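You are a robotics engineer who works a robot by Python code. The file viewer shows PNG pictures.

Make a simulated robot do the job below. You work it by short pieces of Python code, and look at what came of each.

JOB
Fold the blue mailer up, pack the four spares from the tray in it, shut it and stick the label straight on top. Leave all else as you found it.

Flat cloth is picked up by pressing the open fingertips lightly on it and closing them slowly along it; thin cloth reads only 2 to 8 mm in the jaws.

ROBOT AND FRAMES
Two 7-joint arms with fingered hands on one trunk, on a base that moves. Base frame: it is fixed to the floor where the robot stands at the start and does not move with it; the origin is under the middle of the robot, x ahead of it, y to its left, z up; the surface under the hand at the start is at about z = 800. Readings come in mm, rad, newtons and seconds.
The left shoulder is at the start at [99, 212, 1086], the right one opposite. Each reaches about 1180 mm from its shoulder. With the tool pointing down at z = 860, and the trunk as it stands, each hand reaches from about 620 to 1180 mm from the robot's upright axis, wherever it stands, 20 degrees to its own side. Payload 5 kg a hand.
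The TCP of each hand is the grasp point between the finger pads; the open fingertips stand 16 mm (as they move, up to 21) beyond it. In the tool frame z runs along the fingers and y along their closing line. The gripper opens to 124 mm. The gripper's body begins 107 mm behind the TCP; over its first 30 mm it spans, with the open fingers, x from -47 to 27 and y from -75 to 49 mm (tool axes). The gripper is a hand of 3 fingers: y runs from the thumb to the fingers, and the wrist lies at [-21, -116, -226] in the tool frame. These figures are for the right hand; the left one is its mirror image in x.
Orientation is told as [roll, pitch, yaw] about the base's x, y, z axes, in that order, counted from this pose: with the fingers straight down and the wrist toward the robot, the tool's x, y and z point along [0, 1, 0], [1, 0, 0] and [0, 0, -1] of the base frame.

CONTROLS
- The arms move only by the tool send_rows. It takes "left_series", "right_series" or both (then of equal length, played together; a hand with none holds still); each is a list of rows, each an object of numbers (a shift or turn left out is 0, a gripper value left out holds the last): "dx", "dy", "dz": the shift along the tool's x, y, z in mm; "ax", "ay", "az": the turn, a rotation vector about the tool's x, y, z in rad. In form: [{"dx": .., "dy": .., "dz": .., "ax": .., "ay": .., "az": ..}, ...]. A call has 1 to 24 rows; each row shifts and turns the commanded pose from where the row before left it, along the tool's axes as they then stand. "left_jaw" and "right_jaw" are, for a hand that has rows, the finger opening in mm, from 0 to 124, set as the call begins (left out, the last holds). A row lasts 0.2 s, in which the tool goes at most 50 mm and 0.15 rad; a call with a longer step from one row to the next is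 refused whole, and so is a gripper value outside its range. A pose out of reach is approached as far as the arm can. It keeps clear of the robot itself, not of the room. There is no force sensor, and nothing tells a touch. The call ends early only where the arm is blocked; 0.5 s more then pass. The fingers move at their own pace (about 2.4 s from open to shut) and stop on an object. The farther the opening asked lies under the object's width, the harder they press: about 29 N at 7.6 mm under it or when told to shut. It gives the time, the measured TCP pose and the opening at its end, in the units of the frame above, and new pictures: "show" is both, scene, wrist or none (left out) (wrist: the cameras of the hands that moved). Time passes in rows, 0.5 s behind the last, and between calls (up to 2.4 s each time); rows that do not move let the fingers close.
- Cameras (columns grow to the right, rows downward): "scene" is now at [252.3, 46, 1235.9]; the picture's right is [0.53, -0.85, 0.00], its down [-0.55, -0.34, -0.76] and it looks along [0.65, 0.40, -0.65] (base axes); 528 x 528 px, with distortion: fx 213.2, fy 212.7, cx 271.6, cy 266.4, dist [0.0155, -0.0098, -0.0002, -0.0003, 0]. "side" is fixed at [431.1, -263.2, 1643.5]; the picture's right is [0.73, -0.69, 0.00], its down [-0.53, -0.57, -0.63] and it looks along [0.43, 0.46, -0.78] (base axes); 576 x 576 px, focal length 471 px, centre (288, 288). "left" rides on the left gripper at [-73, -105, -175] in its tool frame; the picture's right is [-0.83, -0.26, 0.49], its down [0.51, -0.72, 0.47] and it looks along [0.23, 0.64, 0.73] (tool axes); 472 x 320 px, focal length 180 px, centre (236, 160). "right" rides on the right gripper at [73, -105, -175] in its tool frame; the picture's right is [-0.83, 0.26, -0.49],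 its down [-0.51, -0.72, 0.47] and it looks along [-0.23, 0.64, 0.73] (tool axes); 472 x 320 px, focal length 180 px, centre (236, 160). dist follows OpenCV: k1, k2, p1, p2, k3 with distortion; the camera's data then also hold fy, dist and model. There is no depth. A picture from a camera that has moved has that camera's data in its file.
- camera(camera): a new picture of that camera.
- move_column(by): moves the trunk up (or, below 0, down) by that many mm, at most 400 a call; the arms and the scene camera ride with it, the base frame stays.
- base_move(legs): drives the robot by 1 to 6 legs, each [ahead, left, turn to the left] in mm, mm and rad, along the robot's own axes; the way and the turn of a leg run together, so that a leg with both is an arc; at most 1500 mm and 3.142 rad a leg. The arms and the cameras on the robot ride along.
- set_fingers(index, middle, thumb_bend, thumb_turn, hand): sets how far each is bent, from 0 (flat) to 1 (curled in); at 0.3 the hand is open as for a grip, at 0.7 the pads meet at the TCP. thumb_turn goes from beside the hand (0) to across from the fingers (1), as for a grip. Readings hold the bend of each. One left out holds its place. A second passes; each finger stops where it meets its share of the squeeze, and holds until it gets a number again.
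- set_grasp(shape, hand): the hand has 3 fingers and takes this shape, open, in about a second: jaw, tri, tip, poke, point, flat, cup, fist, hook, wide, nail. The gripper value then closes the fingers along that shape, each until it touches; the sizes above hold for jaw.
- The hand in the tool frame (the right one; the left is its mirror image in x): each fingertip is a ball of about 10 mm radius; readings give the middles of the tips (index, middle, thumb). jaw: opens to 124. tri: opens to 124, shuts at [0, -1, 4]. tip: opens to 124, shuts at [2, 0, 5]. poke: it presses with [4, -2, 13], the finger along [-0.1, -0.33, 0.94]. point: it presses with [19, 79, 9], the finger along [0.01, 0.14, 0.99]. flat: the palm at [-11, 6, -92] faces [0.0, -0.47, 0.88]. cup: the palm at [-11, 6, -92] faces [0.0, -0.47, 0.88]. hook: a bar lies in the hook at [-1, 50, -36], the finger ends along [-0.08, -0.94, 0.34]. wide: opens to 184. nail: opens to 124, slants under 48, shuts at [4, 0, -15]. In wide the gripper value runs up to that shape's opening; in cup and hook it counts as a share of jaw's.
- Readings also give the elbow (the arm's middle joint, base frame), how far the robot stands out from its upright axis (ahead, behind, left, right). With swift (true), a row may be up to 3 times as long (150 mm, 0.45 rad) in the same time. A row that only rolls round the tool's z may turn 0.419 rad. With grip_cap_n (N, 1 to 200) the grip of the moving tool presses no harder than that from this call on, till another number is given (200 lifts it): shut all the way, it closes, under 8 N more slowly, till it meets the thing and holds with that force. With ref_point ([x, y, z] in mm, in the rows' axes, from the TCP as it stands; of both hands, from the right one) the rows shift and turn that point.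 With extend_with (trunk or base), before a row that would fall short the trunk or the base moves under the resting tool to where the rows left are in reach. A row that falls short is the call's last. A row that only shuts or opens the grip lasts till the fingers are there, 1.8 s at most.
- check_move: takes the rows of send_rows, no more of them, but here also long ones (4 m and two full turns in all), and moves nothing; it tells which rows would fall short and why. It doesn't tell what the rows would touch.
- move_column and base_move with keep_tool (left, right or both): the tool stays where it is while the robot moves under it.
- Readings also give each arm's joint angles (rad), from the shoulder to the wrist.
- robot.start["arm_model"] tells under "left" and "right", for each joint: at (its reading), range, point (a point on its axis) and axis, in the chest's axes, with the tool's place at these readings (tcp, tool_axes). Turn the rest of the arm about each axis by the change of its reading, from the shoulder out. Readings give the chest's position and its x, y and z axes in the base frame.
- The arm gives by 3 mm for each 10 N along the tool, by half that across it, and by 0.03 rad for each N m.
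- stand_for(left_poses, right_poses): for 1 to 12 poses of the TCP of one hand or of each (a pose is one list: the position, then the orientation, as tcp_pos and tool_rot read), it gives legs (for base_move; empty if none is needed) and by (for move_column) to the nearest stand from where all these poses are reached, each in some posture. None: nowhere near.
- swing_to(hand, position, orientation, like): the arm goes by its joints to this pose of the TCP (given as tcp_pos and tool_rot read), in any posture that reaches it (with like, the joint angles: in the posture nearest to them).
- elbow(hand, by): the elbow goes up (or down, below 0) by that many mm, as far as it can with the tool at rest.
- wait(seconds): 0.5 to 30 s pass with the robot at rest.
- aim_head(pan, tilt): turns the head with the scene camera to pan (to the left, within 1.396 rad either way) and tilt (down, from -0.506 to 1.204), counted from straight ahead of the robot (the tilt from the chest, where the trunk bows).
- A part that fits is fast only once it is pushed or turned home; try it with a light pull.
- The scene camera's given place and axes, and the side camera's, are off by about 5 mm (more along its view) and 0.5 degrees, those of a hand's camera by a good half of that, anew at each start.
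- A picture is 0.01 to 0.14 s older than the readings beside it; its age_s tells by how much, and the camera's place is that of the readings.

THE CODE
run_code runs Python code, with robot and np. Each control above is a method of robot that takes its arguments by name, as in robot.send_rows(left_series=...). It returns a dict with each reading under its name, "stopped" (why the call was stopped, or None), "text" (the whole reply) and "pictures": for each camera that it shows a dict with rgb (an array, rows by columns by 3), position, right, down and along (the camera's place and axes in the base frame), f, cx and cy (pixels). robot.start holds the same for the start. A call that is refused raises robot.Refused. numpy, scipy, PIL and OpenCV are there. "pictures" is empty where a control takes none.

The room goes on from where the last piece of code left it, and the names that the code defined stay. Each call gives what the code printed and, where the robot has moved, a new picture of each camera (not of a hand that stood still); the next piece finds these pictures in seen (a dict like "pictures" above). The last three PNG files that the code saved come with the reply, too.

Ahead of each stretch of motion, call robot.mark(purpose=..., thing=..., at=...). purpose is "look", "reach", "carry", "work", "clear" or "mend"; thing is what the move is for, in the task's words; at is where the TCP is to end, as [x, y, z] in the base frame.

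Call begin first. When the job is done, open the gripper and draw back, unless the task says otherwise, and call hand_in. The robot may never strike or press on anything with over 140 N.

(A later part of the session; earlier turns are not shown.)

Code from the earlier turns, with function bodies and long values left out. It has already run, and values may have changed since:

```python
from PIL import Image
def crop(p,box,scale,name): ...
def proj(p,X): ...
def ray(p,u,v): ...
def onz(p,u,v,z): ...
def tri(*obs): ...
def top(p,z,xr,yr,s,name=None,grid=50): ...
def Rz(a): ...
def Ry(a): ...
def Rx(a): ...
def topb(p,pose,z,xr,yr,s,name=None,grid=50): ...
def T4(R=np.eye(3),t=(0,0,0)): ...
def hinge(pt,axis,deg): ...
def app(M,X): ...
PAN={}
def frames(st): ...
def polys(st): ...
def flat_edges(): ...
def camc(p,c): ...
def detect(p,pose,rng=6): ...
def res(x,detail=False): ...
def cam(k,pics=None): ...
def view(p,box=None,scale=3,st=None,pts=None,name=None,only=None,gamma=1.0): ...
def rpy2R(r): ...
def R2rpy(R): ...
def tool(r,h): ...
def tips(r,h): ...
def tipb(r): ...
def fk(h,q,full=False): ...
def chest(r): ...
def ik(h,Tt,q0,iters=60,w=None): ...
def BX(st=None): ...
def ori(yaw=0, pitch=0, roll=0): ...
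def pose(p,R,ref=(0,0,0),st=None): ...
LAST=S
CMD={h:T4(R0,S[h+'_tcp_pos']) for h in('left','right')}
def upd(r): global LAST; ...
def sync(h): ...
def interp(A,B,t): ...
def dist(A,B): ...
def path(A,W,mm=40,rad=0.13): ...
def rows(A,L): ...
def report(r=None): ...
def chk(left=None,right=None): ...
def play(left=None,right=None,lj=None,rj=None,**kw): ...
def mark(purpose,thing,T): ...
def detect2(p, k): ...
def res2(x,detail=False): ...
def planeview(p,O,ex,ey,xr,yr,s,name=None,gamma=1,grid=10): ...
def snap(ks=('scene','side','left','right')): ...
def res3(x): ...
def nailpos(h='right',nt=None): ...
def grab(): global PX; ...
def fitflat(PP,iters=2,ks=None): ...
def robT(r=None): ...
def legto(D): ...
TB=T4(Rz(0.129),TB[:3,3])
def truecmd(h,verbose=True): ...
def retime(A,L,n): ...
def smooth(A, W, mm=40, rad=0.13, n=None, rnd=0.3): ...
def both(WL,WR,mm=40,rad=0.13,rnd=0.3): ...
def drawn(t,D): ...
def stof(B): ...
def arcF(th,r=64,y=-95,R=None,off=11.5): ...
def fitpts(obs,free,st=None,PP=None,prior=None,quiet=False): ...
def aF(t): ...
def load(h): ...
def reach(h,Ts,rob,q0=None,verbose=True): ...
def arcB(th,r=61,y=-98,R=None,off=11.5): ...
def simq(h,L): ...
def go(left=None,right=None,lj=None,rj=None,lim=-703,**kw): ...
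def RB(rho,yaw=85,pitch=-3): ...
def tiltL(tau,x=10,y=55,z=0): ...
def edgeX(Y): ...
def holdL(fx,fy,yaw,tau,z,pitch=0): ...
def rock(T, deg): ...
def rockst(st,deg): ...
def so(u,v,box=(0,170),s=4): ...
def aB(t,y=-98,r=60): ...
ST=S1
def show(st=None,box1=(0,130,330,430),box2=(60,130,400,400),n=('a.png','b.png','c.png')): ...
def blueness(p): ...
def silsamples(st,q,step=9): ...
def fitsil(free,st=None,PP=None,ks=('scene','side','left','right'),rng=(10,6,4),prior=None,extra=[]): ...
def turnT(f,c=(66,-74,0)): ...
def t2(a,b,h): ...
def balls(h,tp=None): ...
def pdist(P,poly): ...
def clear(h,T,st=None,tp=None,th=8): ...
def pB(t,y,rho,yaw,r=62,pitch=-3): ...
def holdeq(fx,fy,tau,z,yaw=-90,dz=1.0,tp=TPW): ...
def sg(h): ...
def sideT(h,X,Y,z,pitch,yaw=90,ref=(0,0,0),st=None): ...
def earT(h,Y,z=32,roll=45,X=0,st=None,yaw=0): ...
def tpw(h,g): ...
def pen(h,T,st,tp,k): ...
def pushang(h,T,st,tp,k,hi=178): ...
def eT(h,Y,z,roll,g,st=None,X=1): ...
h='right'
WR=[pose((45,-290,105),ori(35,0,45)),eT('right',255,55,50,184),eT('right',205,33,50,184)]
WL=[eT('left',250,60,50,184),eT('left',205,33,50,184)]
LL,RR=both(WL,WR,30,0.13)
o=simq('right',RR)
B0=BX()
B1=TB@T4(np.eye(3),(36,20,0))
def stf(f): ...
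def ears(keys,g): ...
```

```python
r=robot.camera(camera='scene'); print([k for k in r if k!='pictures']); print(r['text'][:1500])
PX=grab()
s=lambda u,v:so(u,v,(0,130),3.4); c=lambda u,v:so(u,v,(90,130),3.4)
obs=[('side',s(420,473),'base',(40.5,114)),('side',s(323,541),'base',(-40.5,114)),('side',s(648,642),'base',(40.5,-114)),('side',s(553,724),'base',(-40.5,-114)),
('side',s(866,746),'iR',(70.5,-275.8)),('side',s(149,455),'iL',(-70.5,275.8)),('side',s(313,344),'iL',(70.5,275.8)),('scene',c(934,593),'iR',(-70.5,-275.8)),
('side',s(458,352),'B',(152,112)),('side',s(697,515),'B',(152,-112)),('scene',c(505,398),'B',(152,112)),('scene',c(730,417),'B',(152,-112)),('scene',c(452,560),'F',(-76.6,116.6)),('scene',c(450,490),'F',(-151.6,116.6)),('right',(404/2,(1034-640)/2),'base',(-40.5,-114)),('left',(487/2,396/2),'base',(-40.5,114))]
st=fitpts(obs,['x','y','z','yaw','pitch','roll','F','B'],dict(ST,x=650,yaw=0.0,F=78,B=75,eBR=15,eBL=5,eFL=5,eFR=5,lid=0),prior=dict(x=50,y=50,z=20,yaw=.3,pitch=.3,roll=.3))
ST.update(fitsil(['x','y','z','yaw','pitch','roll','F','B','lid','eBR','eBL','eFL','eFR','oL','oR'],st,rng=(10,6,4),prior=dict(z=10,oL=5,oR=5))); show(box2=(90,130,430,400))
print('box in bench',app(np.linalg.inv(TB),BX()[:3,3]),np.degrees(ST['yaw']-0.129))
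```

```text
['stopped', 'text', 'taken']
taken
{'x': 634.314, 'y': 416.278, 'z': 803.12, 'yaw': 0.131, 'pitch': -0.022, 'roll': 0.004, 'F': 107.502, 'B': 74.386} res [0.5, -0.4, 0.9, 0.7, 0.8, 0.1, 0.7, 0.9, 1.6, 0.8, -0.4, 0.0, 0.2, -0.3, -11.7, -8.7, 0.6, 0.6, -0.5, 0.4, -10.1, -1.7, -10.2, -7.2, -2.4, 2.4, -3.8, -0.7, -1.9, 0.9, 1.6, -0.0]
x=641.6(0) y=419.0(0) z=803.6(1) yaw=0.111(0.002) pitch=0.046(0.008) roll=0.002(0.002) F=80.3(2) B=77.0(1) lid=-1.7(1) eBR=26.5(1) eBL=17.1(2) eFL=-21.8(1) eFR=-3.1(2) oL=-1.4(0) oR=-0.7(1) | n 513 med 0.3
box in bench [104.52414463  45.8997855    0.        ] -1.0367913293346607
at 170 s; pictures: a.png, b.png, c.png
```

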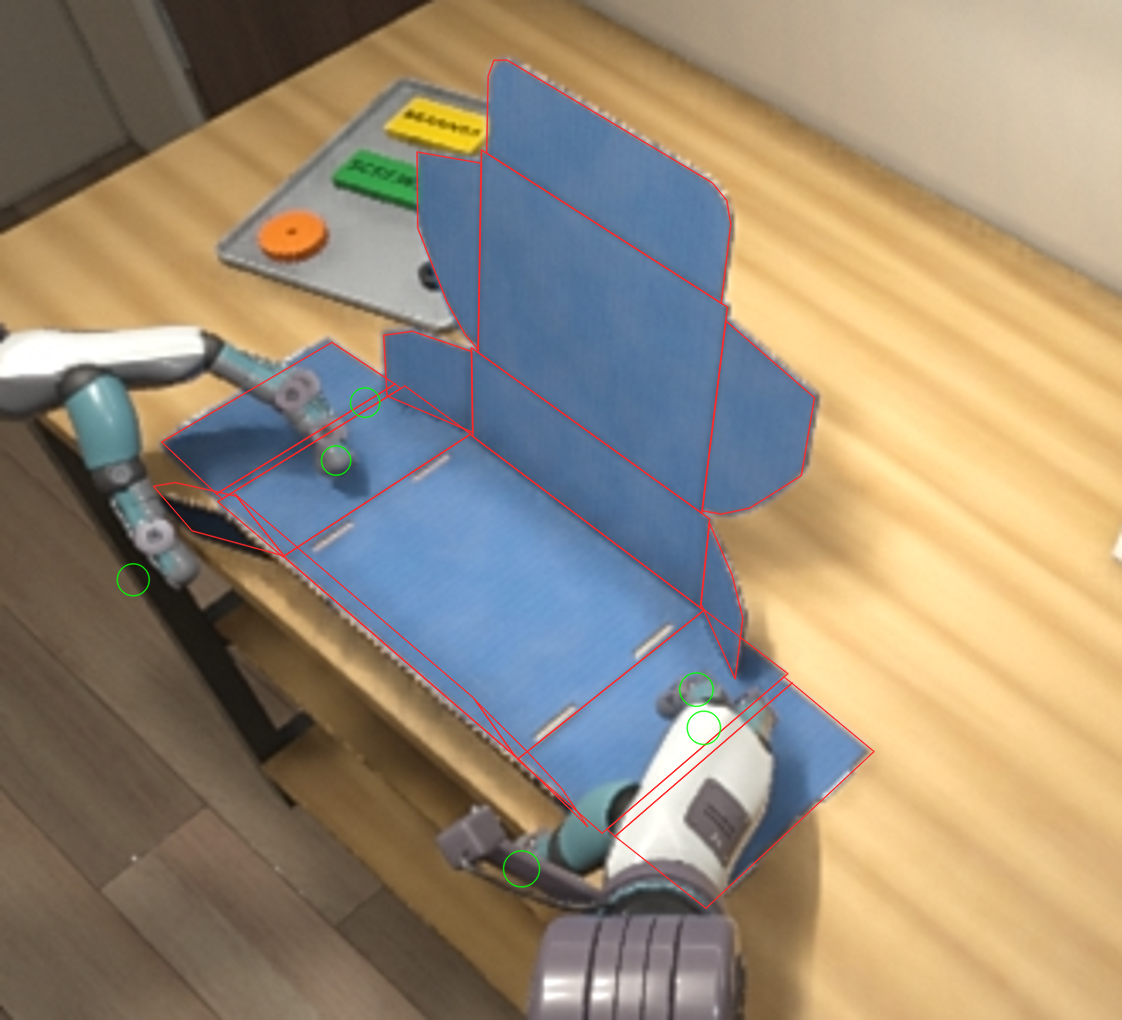

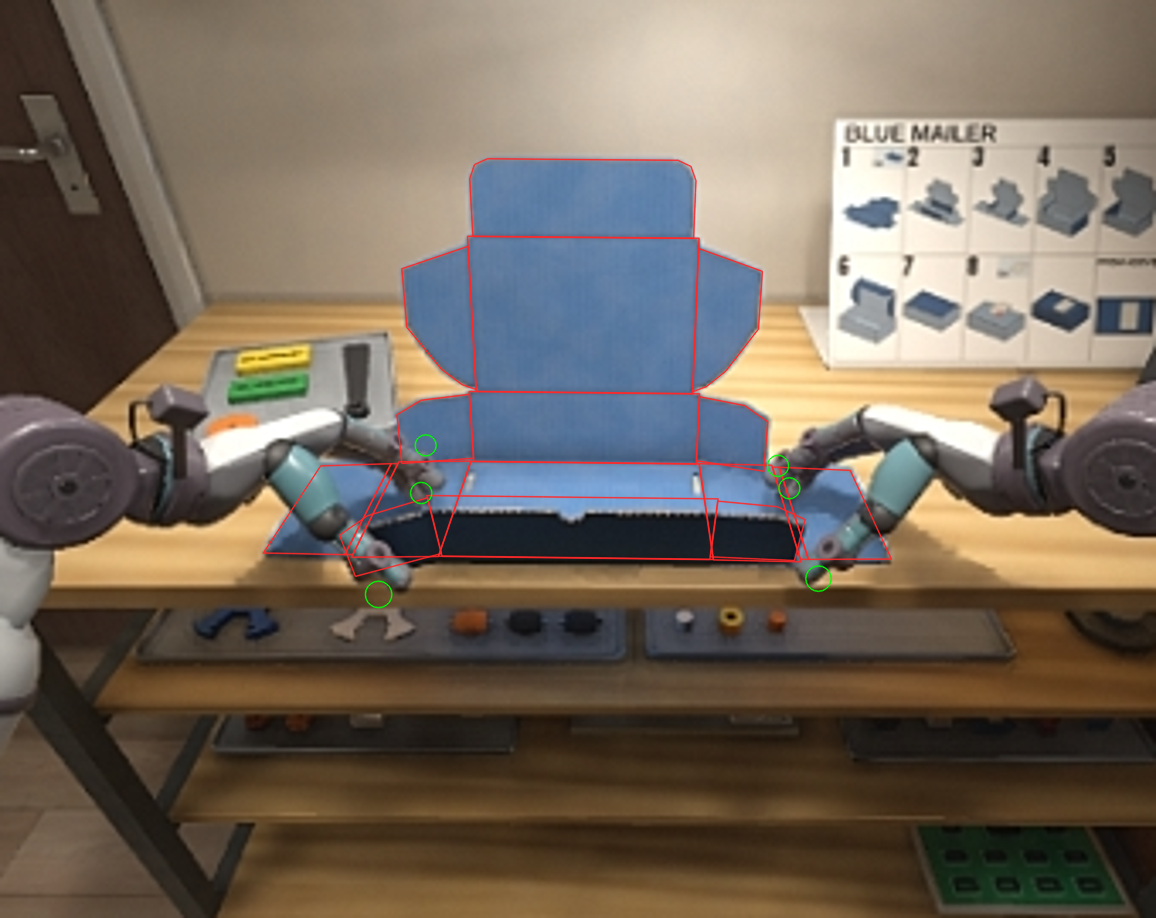

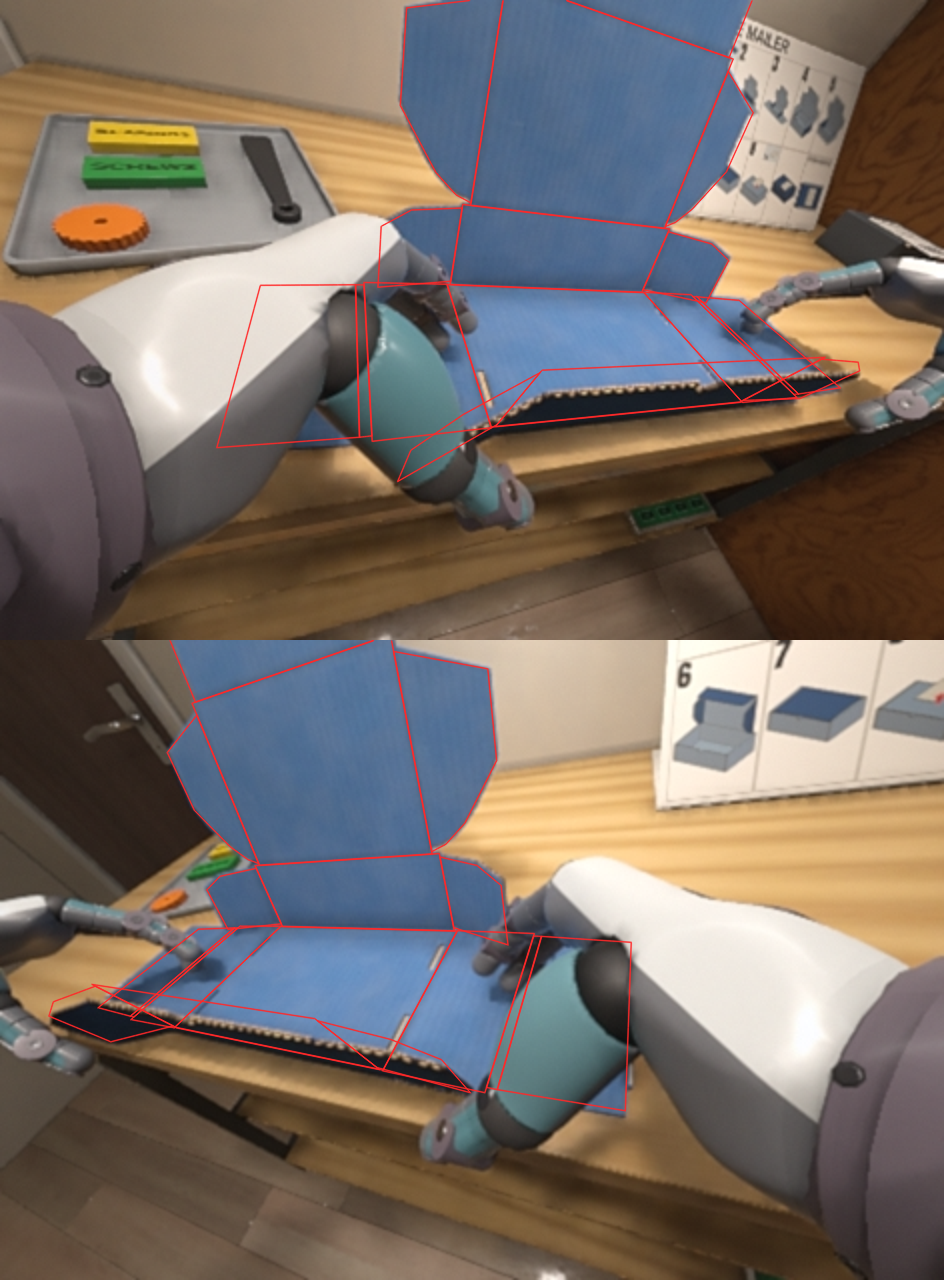

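```python
st=dict(ST,pitch=0,roll=0,z=802,oL=0,oR=0,F=66,eFL=-25,eFR=-5,B=75)
ST.update(fitsil(['x','y','yaw','F','B','lid','eBR','eBL','eFL','eFR'],st,rng=(8,6,4)))
a=view(cam('scene',PX),(140,230,400,330),4.5,gamma=0.7); b=view(cam('scene',PX),(140,230,400,330),4.5,st=ST,gamma=0.7); Image.fromarray(np.vstack([a,b])).save('a.png')
a=view(cam('side',PX),(0,210,130,330),4.5,gamma=0.7); b=view(cam('side',PX),(0,210,130,330),4.5,st=ST,gamma=0.7)
c1=view(cam('side',PX),(120,310,250,430),4.5,gamma=0.7); d=view(cam('side',PX),(120,310,250,430),4.5,st=ST,gamma=0.7); Image.fromarray(np.vstack([np.hstack([a,b]),np.hstack([c1,d])])).save('b.png')
a=view(cam('left',PX),(170,120,472,300),3.8,st=ST,gamma=0.7); b=view(cam('right',PX),(0,110,302,290),3.8,st=ST,gamma=0.7); Image.fromarray(np.vstack([a,b])).save('c.png')
```

```text
x=638.9(1) y=418.4(0) yaw=0.109(0.002) F=79.1(1) B=72.6(1) lid=-0.1(1) eBR=25.9(1) eBL=17.2(2) eFL=-16.7(1) eFR=1.0(1) | n 496 med 0.44
at 170 s; pictures: a.png, b.png, c.png
```

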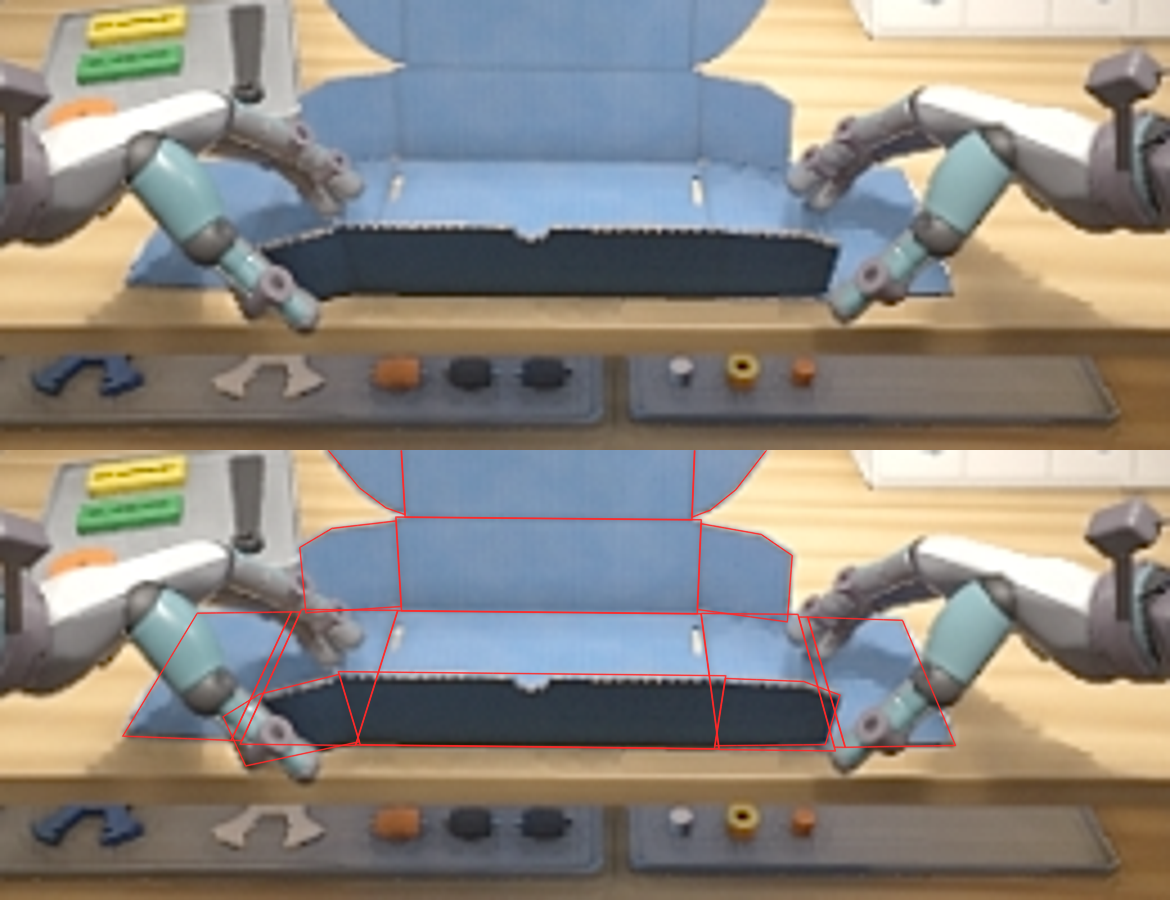

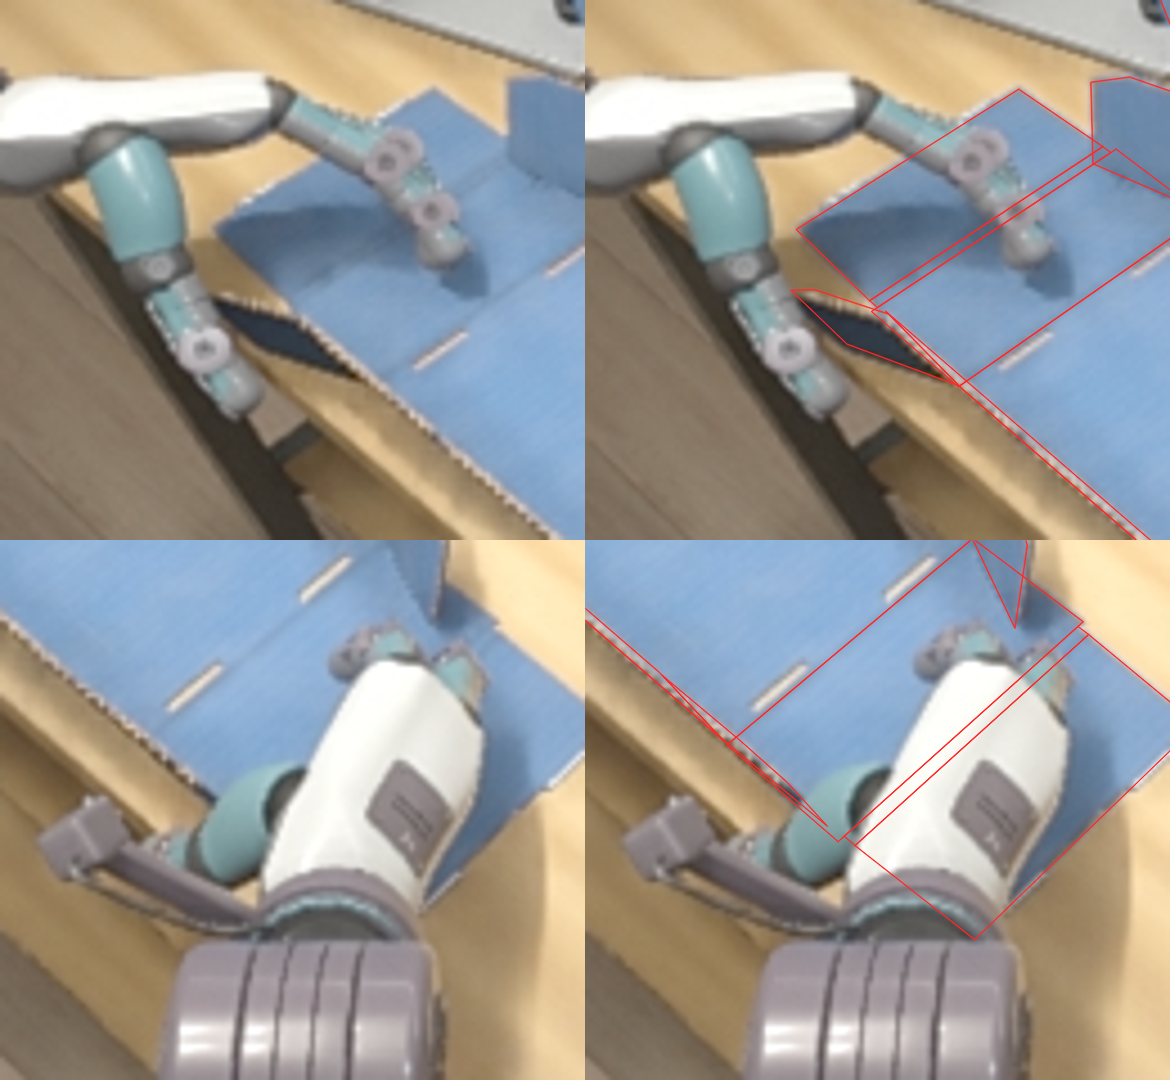

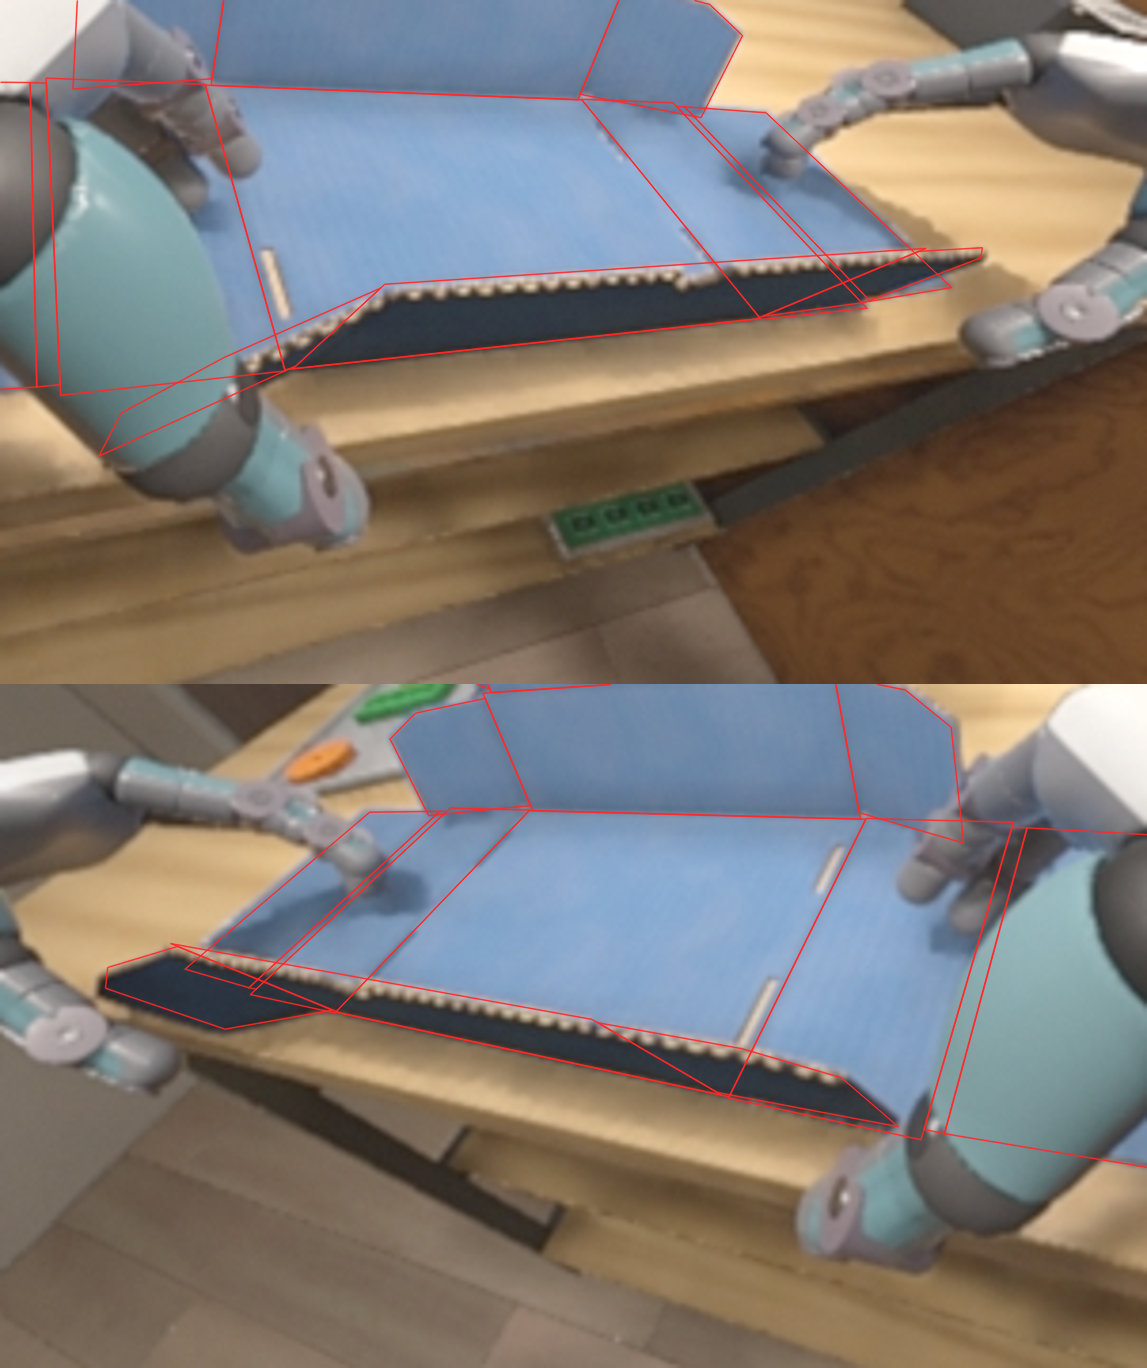

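```python
ST.update(F=77,eFR=0)
B1=TB@T4(np.eye(3),(36,45,0)); S1=stof(B1); Bi=np.linalg.inv(BX())
def pull(h,X,Y,z,roll,st): return pose((X,sg(h)*Y,z),ori(0,0,-sg(h)*roll),(sg(h)*15.5,57.5,8.5),st)
P={}
for h in('left','right'):
    print(h,np.round(app(Bi@CMD[h],tpw(h,95))).tolist())
    y0=abs(app(Bi@CMD[h],tpw(h,95)[1])[1])
    P[h]=[pull(h,-35,y0-5,32,28,ST),pull(h,-55,100,27,15,ST),pull(h,-70,100,26,15,ST)]
LL,RR=both(P['left'],P['right'],22,0.1)
for a,b in zip(LL,RR): print(clear('left',a,None,tpw('left',95)),'|',clear('right',b,None,tpw('right',95)))
L2,R2=[smooth(X[-1],[pull(h,-70.5,100,26,15,S1)],n=6) for h,X in(('left',LL),('right',RR))]
mark('mend','blue mailer',R2[-1])
r=go(left=LL+L2,right=RR+R2)
ST.update(S1); PX=grab(); ST.update(fitsil(['x','y','yaw','F','B','lid','eBR','eBL','eFL','eFR'],rng=(12,8,6,4))); report(); show(box2=(90,130,430,400))
print('box in bench',app(np.linalg.inv(TB),BX()[:3,3]),np.degrees(ST['yaw']-0.129))
```

```text
left [[-9.0, 130.0, 37.0], [-9.0, 147.0, 20.0], [-125.0, 133.0, 32.0]]
right [[3.0, -179.0, 37.0], [4.0, -197.0, 20.0], [-112.0, -191.0, 32.0]]
 | 
 | 
 | 
 | 
 | 
 | 
 | 
F:idxD+7,idxT+2,midD+6,midT+0 | F:idxD+7,idxT+2,midD+6,midT+0
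right elbow y min/end -572 -514
right elbow now [-323. -502.   61.]
x=578.1(0) y=410.1(0) yaw=0.129(0.002) F=72.4(0) B=70.4(1) lid=0.9(1) eBR=26.8(1) eBL=15.1(2) eFL=-18.6(1) eFR=1.3(1) | n 454 med 0.48
left tcp [-132.3   85.7   40. ] err [-0.  -1.3  1.8] [0.001 0.005 0.007] gap 95.8 q [1.25, 0.73, -0.54, 2.39, 0.74, -1.7, 1.09]
    tips(box) [[-74.9, 77.1, 36.7], [-75.7, 100.2, 31.7], [-189.8, 84.2, 36.9]] tool [[-7.9, 57.4, 5.2], [15.7, 56.8, 4.1], [-0.2, -57.5, 3.6]] [0.39, 0.39, 0.39, 0.98]
right tcp [-131.9  -86.8   37.7] err [ 0.5  0.7 -0.5] [-0.001 -0.002 -0.003] gap 95.2 q [1.5, 0.76, -0.87, 2.37, 0.74, -1.62, 1.31]
    tips(box) [[-75.3, -78.6, 35.8], [-74.0, -100.3, 29.0], [-190.5, -85.6, 33.4]] tool [[7.6, 56.6, 4.1], [-15.2, 57.9, 5.1], [-0.2, -58.6, 4.3]] [0.39, 0.39, 0.39, 0.99]
box in bench [40.34842358 45.24494877  0.        ] 0.024594001060984635
at 173 s; pictures: scene, right, left, side, a.png, b.png, c.png
```

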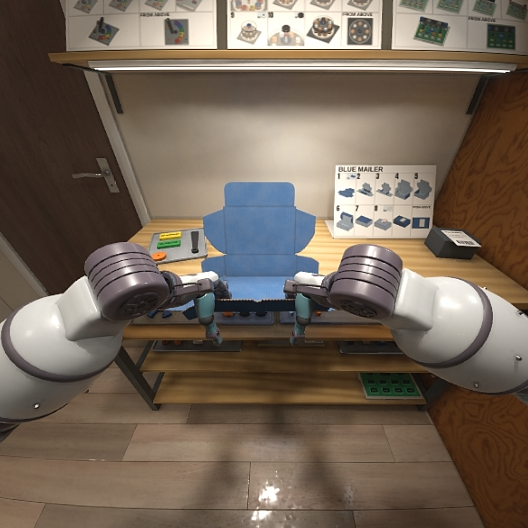

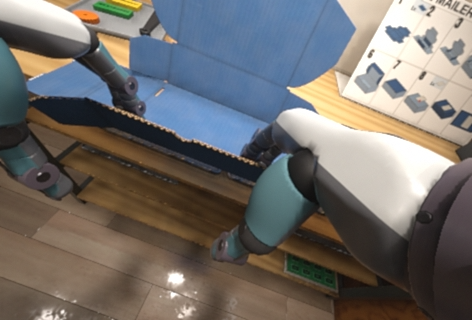

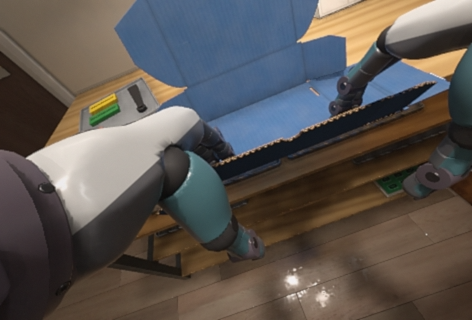

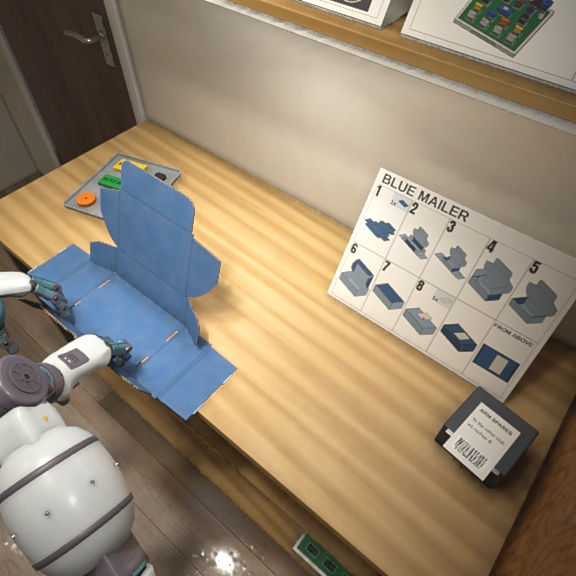

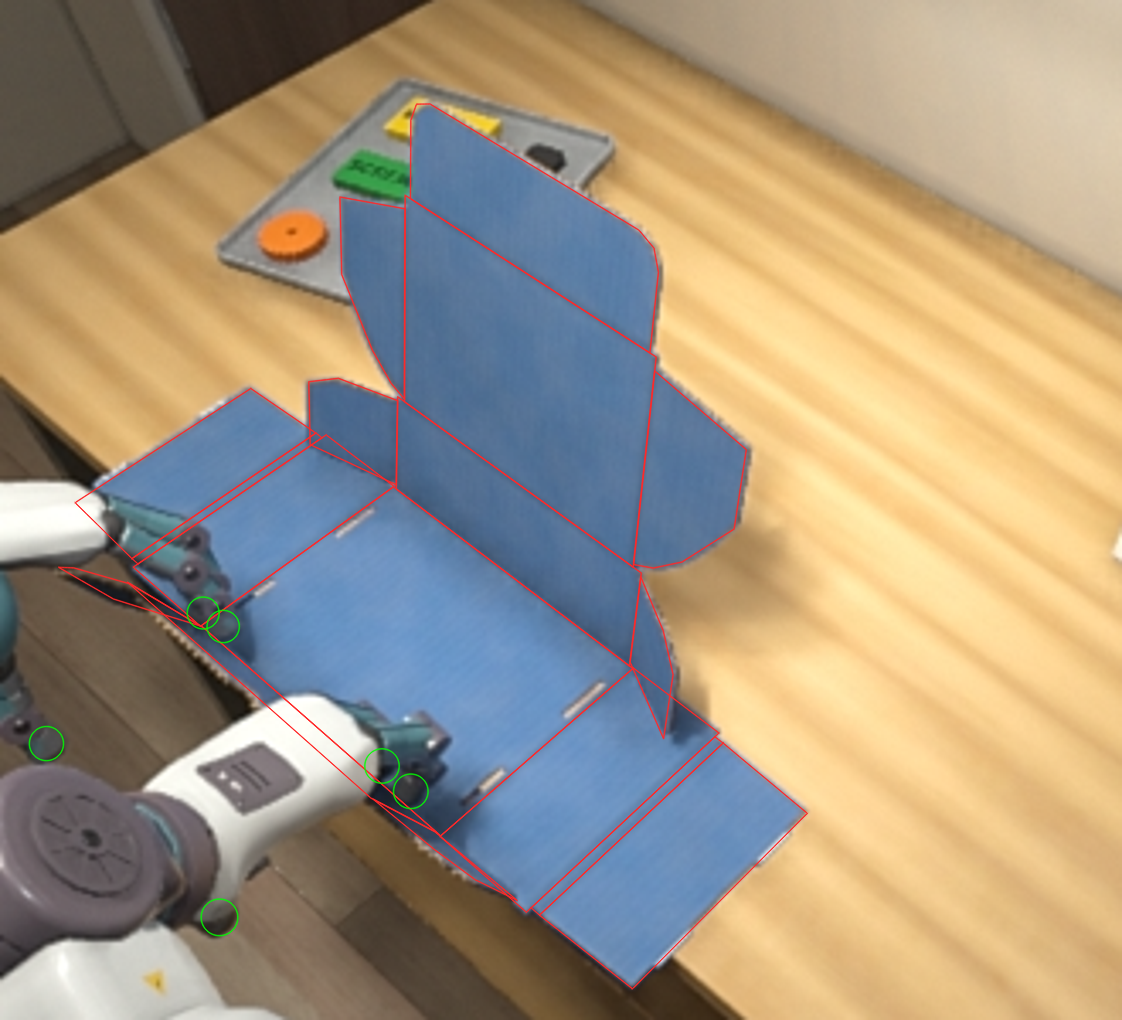

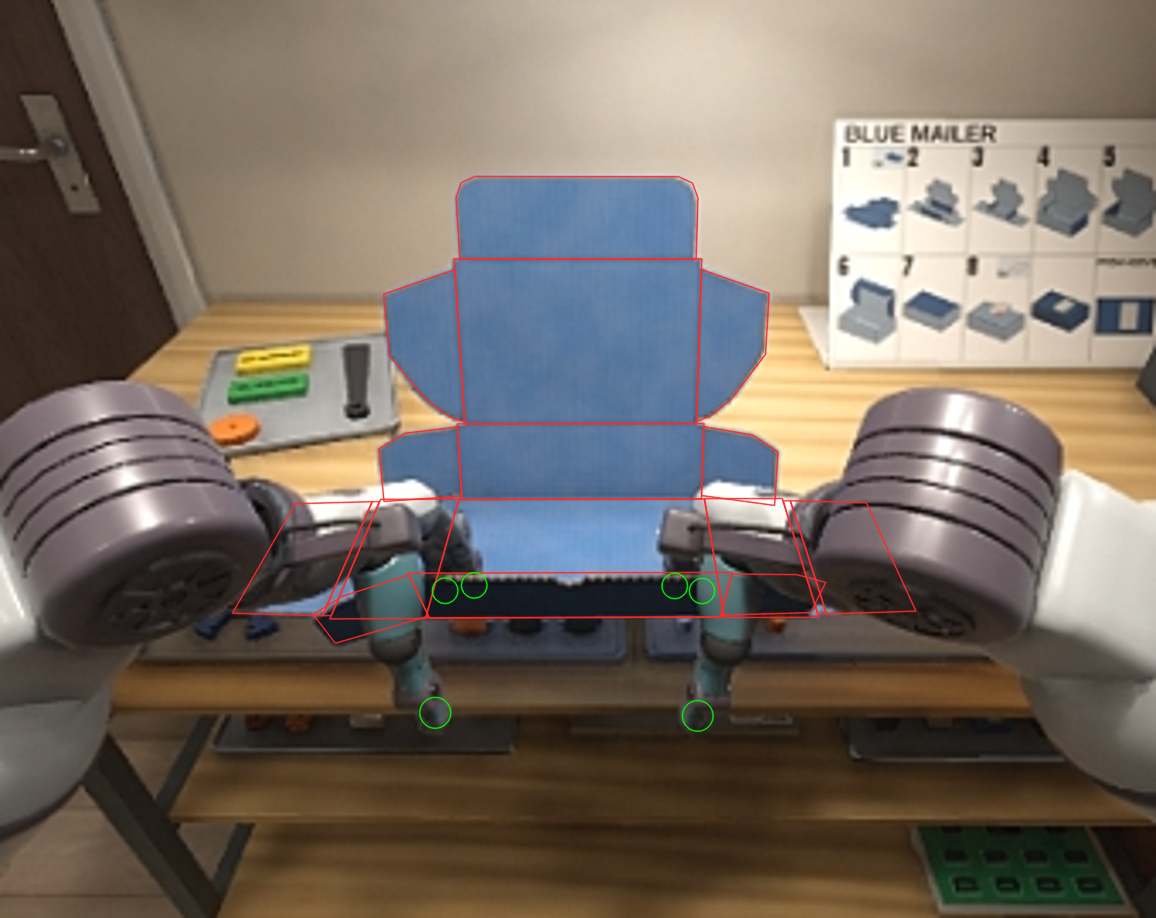

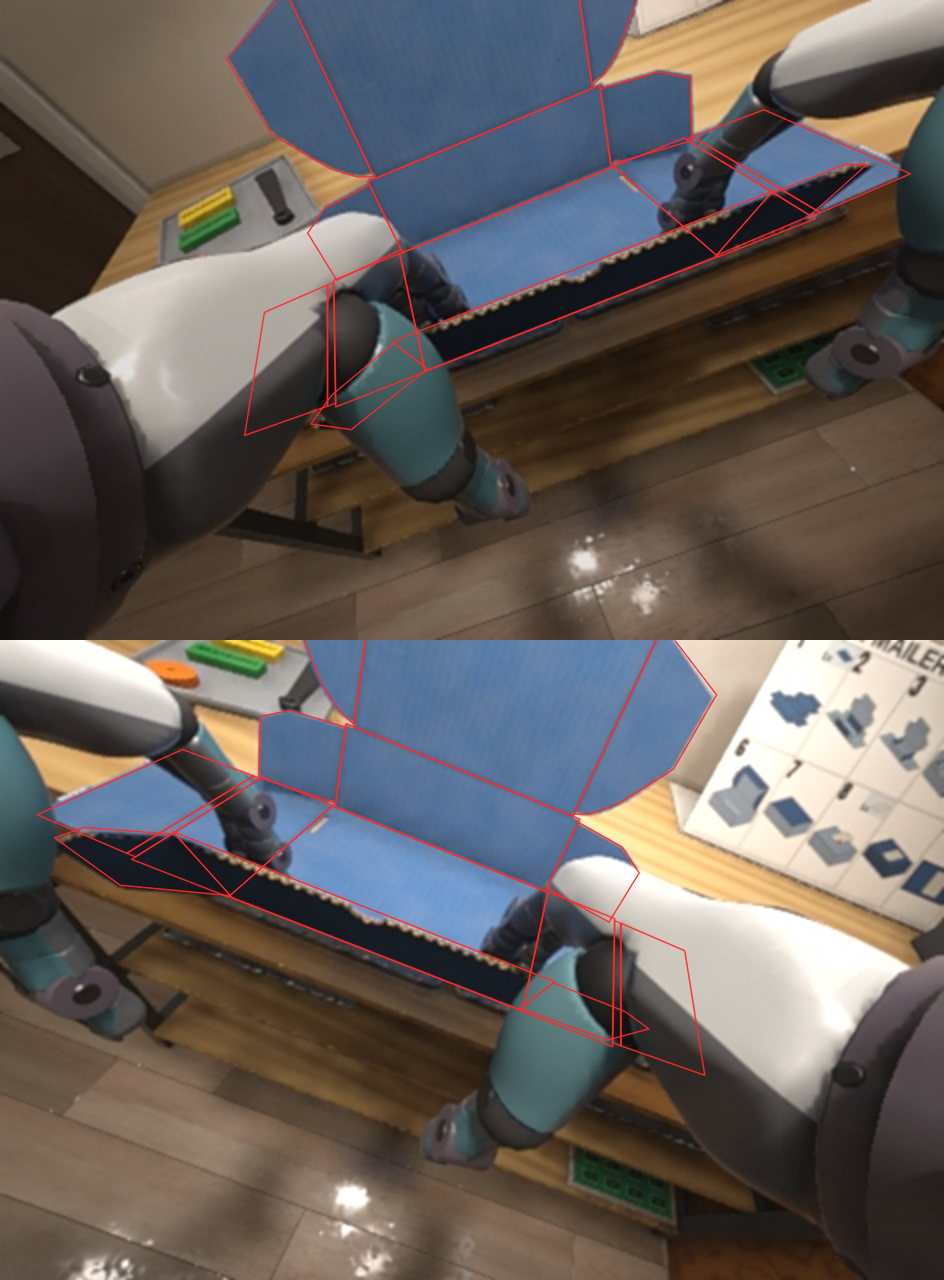

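```python
ST.update(F=74,B=71,lid=0,eFR=0); Bi=np.linalg.inv(BX())
def earArc(h,k,th,W=None,g=14,r=None,sm=None,pitch=None,gap=0):
    wall='F' if k[1]=='F' else 'B'; W=(ST[wall] if W is None else W)+np.interp(th,[0,30,90,150],[0,4,0,-7])
    r=np.interp(th,[0,40,90,150],[38,28,16,14]) if r is None else r; sm=np.interp(th,[60,120],[48,56]) if sm is None else sm
    pitch=np.interp(th,[30,110],[35,18]) if pitch is None else pitch
    Fm=frames(dict(ST,**{wall:W,k:th}))[k]; c=abs(np.cos(np.radians(th)))
    p=app(Bi@Fm,((-1 if wall=='F' else 1)*(76.5+r),sg(h)*(116.6+sm),-(11.5+12*c+gap)))
    return sideT(h,p[0],abs(p[1]),p[2],pitch,ref=fmid(h,g))
def fmid(h,g): t=np.array(tpw(h,g)); return (t[0]+t[1])/2
def tpw(h,g):
    z=np.interp(g,[0,30,60,95,124,158,184],[5,7,7,4.5,3,-7.5,-18.5]); m=1 if h=='right' else -1; y=g/2+10
    return [(8.5*m,y,z),(-15.5*m,y,z),(0,-y-0.5,z-0.7)]
h='right'
for k,wall in(('eFR','F'),('eBR','B')):
    for th,gap in((ST[k],14),(ST[k]+5,0),(45,0),(70,0),(90,0),(120,0),(140,0),(156,0)):
        T=earArc(h,k,th,gap=gap); st=dict(ST,**{k:th,wall:ST[wall]+np.interp(th,[0,30,90,150],[0,4,0,-7])})
        if k=='eBR': st['eFR']=86
        print(k,round(th),np.round(app(Bi@T,tpw(h,14))).tolist(),clear(h,T,st,tpw(h,14),5))
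TPL=tpw('left',158); HL=holdeq(18,12,0,2.5,tp=TPL,dz=0.5); print(np.round(app(Bi@HL,TPL)),clear('left',HL,None,TPL))
```

```text
eFR 0 [[-135.0, -165.0, 28.0], [-111.0, -165.0, 28.0], [-127.0, -193.0, 9.0]] eFR:midD+3
eFR 5 [[-117.0, -166.0, 32.0], [-93.0, -166.0, 32.0], [-108.0, -195.0, 13.0]] eFR:midD-8,midT+0
eFR 45 [[-75.0, -165.0, 33.0], [-51.0, -165.0, 33.0], [-67.0, -194.0, 15.0]] eFR:midP+3,midD-10,midT+0 oR:thT+1 sR:thT+1 iR:thT+4
eFR 70 [[-54.0, -148.0, 32.0], [-30.0, -148.0, 32.0], [-46.0, -179.0, 18.0]] eFR:idxP-2,idxD-5,midP+1,midD-12,midT+0 oR:thT+4
eFR 90 [[-43.0, -128.0, 32.0], [-19.0, -128.0, 32.0], [-34.0, -160.0, 19.0]] eFR:idxP-5,idxD-12,idxT+0,midP+0,midD-10,midT+0
eFR 120 [[-40.0, -104.0, 35.0], [-16.0, -104.0, 35.0], [-31.0, -137.0, 25.0]] eFR:idxP-1,idxD-9,idxT+0
eFR 140 [[-46.0, -87.0, 35.0], [-22.0, -87.0, 35.0], [-37.0, -120.0, 25.0]] eFR:idxD-1,idxT+1
eFR 156 [[-54.0, -75.0, 32.0], [-30.0, -75.0, 32.0], [-46.0, -108.0, 22.0]] eFR:idxD+3,idxT+1
eBR 27 [[83.0, -176.0, 29.0], [107.0, -176.0, 29.0], [92.0, -204.0, 10.0]] eBR:idxD+0 bench:thT+0
eBR 32 [[66.0, -169.0, 33.0], [90.0, -169.0, 33.0], [74.0, -198.0, 14.0]] eBR:idxP+5,idxD-9,idxT+0 oR:thT+0 sR:thT+0 iR:thT+1 bench:thT+4
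eBR 45 [[53.0, -165.0, 33.0], [77.0, -165.0, 33.0], [61.0, -194.0, 16.0]] eBR:idxP+4,idxD-10,idxT+0,midD+3 oR:thT+2 sR:thT+2 iR:thT+4
eBR 70 [[32.0, -148.0, 34.0], [56.0, -148.0, 34.0], [40.0, -179.0, 19.0]] eBR:idxP+2,idxD-11,idxT+0,midP-3,midD-7
eBR 90 [[21.0, -128.0, 34.0], [45.0, -128.0, 34.0], [29.0, -160.0, 22.0]] eBR:idxP+2,idxD-8,idxT+0,midP-3,midD-12,midT+0
eBR 120 [[17.0, -104.0, 38.0], [41.0, -104.0, 38.0], [26.0, -137.0, 28.0]] eBR:midP+1,midD-7,midT+0
eBR 140 [[24.0, -87.0, 37.0], [48.0, -87.0, 37.0], [32.0, -120.0, 27.0]] eBR:midD+2,midT+1
eBR 156 [[32.0, -75.0, 34.0], [56.0, -75.0, 34.0], [40.0, -108.0, 24.0]] eBR:midD+4,midT+1
[[ 10.  12.   3.]
 [ 34.  12.   3.]
 [ 18. 190.   3.]] base:idxD+1,idxT-11,midD+1,midT-11 oL:thD+0,thT-11 sL:thD+3,thT-6 iL:thT+1 bench:idxT-8
at 173 s; pictures: none, as the robot has not moved
```

```python
def eA(h,k,th,gap=0,pitch=46): return earArc(h,k,th,g=8,pitch=pitch,gap=gap,r=np.interp(th,[0,40,90,150],[46,33,21,19]))
h='right'
for k,wall in(('eFR','F'),('eBR','B')):
    for th,gap in((ST[k],14),(ST[k]+5,0),(45,0),(70,0),(90,0),(120,0),(140,0),(156,0)):
        T=eA(h,k,th,gap); st=dict(ST,**{k:th,wall:ST[wall]+np.interp(th,[0,30,90,150],[0,4,0,-7])})
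        if k=='eBR': st['eFR']=86
        print(k,round(th),np.round(app(Bi@T,tpw(h,8))).tolist(),clear(h,T,st,tpw(h,8),6))
def raised(T,dz,dx=0,dy=0): U=T.copy(); U[:3,3]+=BX()[:3,:3]@np.array([dx,dy,dz],float); return U
WL=[raised(CMD['left'],75,20),pose((-30,100,125),ori(-45,0)),raised(HL,100),raised(HL,18)]
WR=[raised(CMD['right'],75,20),pose((-125,-150,120),ori(45,25)),raised(eA('right','eFR',0,22),45,0,-10),eA('right','eFR',0,16)]
LL,RR=both(WL,WR,30,0.13); print(len(LL))
for i,(a,b) in enumerate(zip(LL,RR)): print(i,clear('left',a,None,tpw('left',min(158,95+8*i))),'|',clear('right',b,None,tpw('right',max(8,95-8*i))))
for h,L in(('left',LL),('right',RR)):
    o=simq(h,L); print(h,np.round(o[-1][0],2),max(x[1] for x in o),min(x[2] for x in o),np.round(o[-1][3]))
```

```text
eFR 0 [[-137.0, -165.0, 36.0], [-113.0, -165.0, 36.0], [-129.0, -185.0, 16.0]] 
eFR 5 [[-119.0, -166.0, 40.0], [-95.0, -166.0, 40.0], [-110.0, -187.0, 20.0]] eFR:midD-7,midT+0
eFR 45 [[-76.0, -165.0, 37.0], [-52.0, -165.0, 37.0], [-68.0, -185.0, 17.0]] eFR:midD-3,midT+0 oR:thT+4
eFR 70 [[-55.0, -148.0, 37.0], [-31.0, -148.0, 37.0], [-47.0, -168.0, 17.0]] eFR:midD+0,midT+0 oR:thT+4
eFR 90 [[-44.0, -128.0, 36.0], [-20.0, -128.0, 36.0], [-36.0, -148.0, 16.0]] eFR:idxD+1,idxT+0,midD+1,midT+0 oR:thT+3
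eFR 120 [[-41.0, -104.0, 40.0], [-17.0, -104.0, 40.0], [-33.0, -124.0, 20.0]] eFR:idxD+3,idxT+0
eFR 140 [[-48.0, -87.0, 39.0], [-24.0, -87.0, 39.0], [-39.0, -107.0, 19.0]] base:thT+6 eFR:idxD+4,idxT+1
eFR 156 [[-56.0, -75.0, 36.0], [-32.0, -75.0, 36.0], [-48.0, -95.0, 16.0]] base:thT+3 eFR:idxD+5,idxT+1
eBR 27 [[85.0, -176.0, 35.0], [109.0, -176.0, 35.0], [93.0, -196.0, 15.0]] bench:thT+5
eBR 32 [[67.0, -169.0, 38.0], [91.0, -169.0, 38.0], [76.0, -189.0, 18.0]] eBR:idxD-6,idxT+0 oR:thT+5
eBR 45 [[54.0, -165.0, 38.0], [78.0, -165.0, 38.0], [63.0, -185.0, 18.0]] eBR:idxD-5,idxT+0 oR:thT+4
eBR 70 [[33.0, -148.0, 39.0], [57.0, -148.0, 39.0], [42.0, -168.0, 19.0]] eBR:idxD-1,idxT+0 oR:thT+5
eBR 90 [[22.0, -128.0, 39.0], [46.0, -128.0, 39.0], [31.0, -148.0, 19.0]] eBR:idxD+1,idxT+0,midD+1,midT+0 oR:thT+5
eBR 120 [[19.0, -104.0, 42.0], [43.0, -104.0, 42.0], [28.0, -124.0, 22.0]] eBR:midD+4,midT+0
eBR 140 [[26.0, -87.0, 41.0], [50.0, -87.0, 41.0], [34.0, -107.0, 21.0]] eBR:midD+5,midT+1
eBR 156 [[34.0, -75.0, 38.0], [58.0, -75.0, 38.0], [42.0, -95.0, 18.0]] base:thT+4 eBR:midT+1
17
0  | 
1  | 
2  | 
3  | 
4  | 
5  | 
6  | 
7  | 
8  | 
9  | 
10  | 
11  | 
12  | 
13  | 
14  | 
15  | 
16 base:idxT+7,midT+7 oL:thT+7 | 
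left [ 1.62  0.64 -0.78  1.59  1.58 -1.52 -0.81] 2.3144556207258535e-15 0.1419590475661887 [-266.  495.   87.]
right [ 1.14  1.   -0.58  1.88  2.44 -1.03 -1.33] 1.8385885136150798e-15 0.1140694325672893 [-456. -586.   58.]
at 173 s; pictures: none, as the robot has not moved
```

```python
Lp=smooth(LL[-1],[HL],5,0.05)
mark('reach','ears of the blue mailer',RR[-1])
r=go(left=LL+Lp,right=RR,lj=158,rj=8)
PX=grab(); ST.update(fitsil(['x','y','yaw','F','B','lid','eBR','eBL','eFL','eFR'],rng=(8,6,4))); report(); show(box2=(90,130,430,400))
print('box in bench',app(np.linalg.inv(TB),BX()[:3,3]),np.degrees(ST['yaw']-0.129))
```

```text
right elbow y min/end -639 -586
right elbow now [-458. -573.   38.]
x=577.4(0) y=410.2(0) yaw=0.133(0.001) F=71.8(0) B=69.5(1) lid=1.9(1) eBR=26.3(1) eBL=17.9(1) eFL=-18.6(1) eFR=2.6(1) | n 523 med 0.49
left tcp [19.4 99.7  6. ] err [ 0.4 -0.5 11.2] [-0.018 -0.007  0.004] gap 159.0 q [1.53, 0.58, -0.64, 1.59, 1.49, -1.6, -0.83]
    tips(box) [[11.5, 12.0, 15.8], [34.5, 10.3, 13.9], [19.5, 189.0, 12.7]] tool [[-7.9, 87.9, -8.1], [15.0, 89.6, -6.0], [0.3, -89.2, -8.5]] [0.23, 0.23, 0.0, 1.0]
right tcp [-130.9 -176.3   29.2] err [-0.4  1.8  0.2] [ 0.     0.003 -0.002] gap 7.0 q [1.09, 0.96, -0.51, 1.87, 2.38, -1.06, -1.28]
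    tips(box) [[-139.4, -163.8, 35.5], [-115.9, -163.6, 36.1], [-131.6, -183.9, 15.9]] tool [[8.6, 13.2, 4.6], [-14.9, 13.9, 4.4], [0.6, -14.8, 3.8]] [0.67, 0.67, 0.68, 1.0]
box in bench [39.63416144 45.49495412  0.        ] 0.20946687016653848
at 179 s; pictures: scene, right, left, side, a.png, b.png, c.png
```

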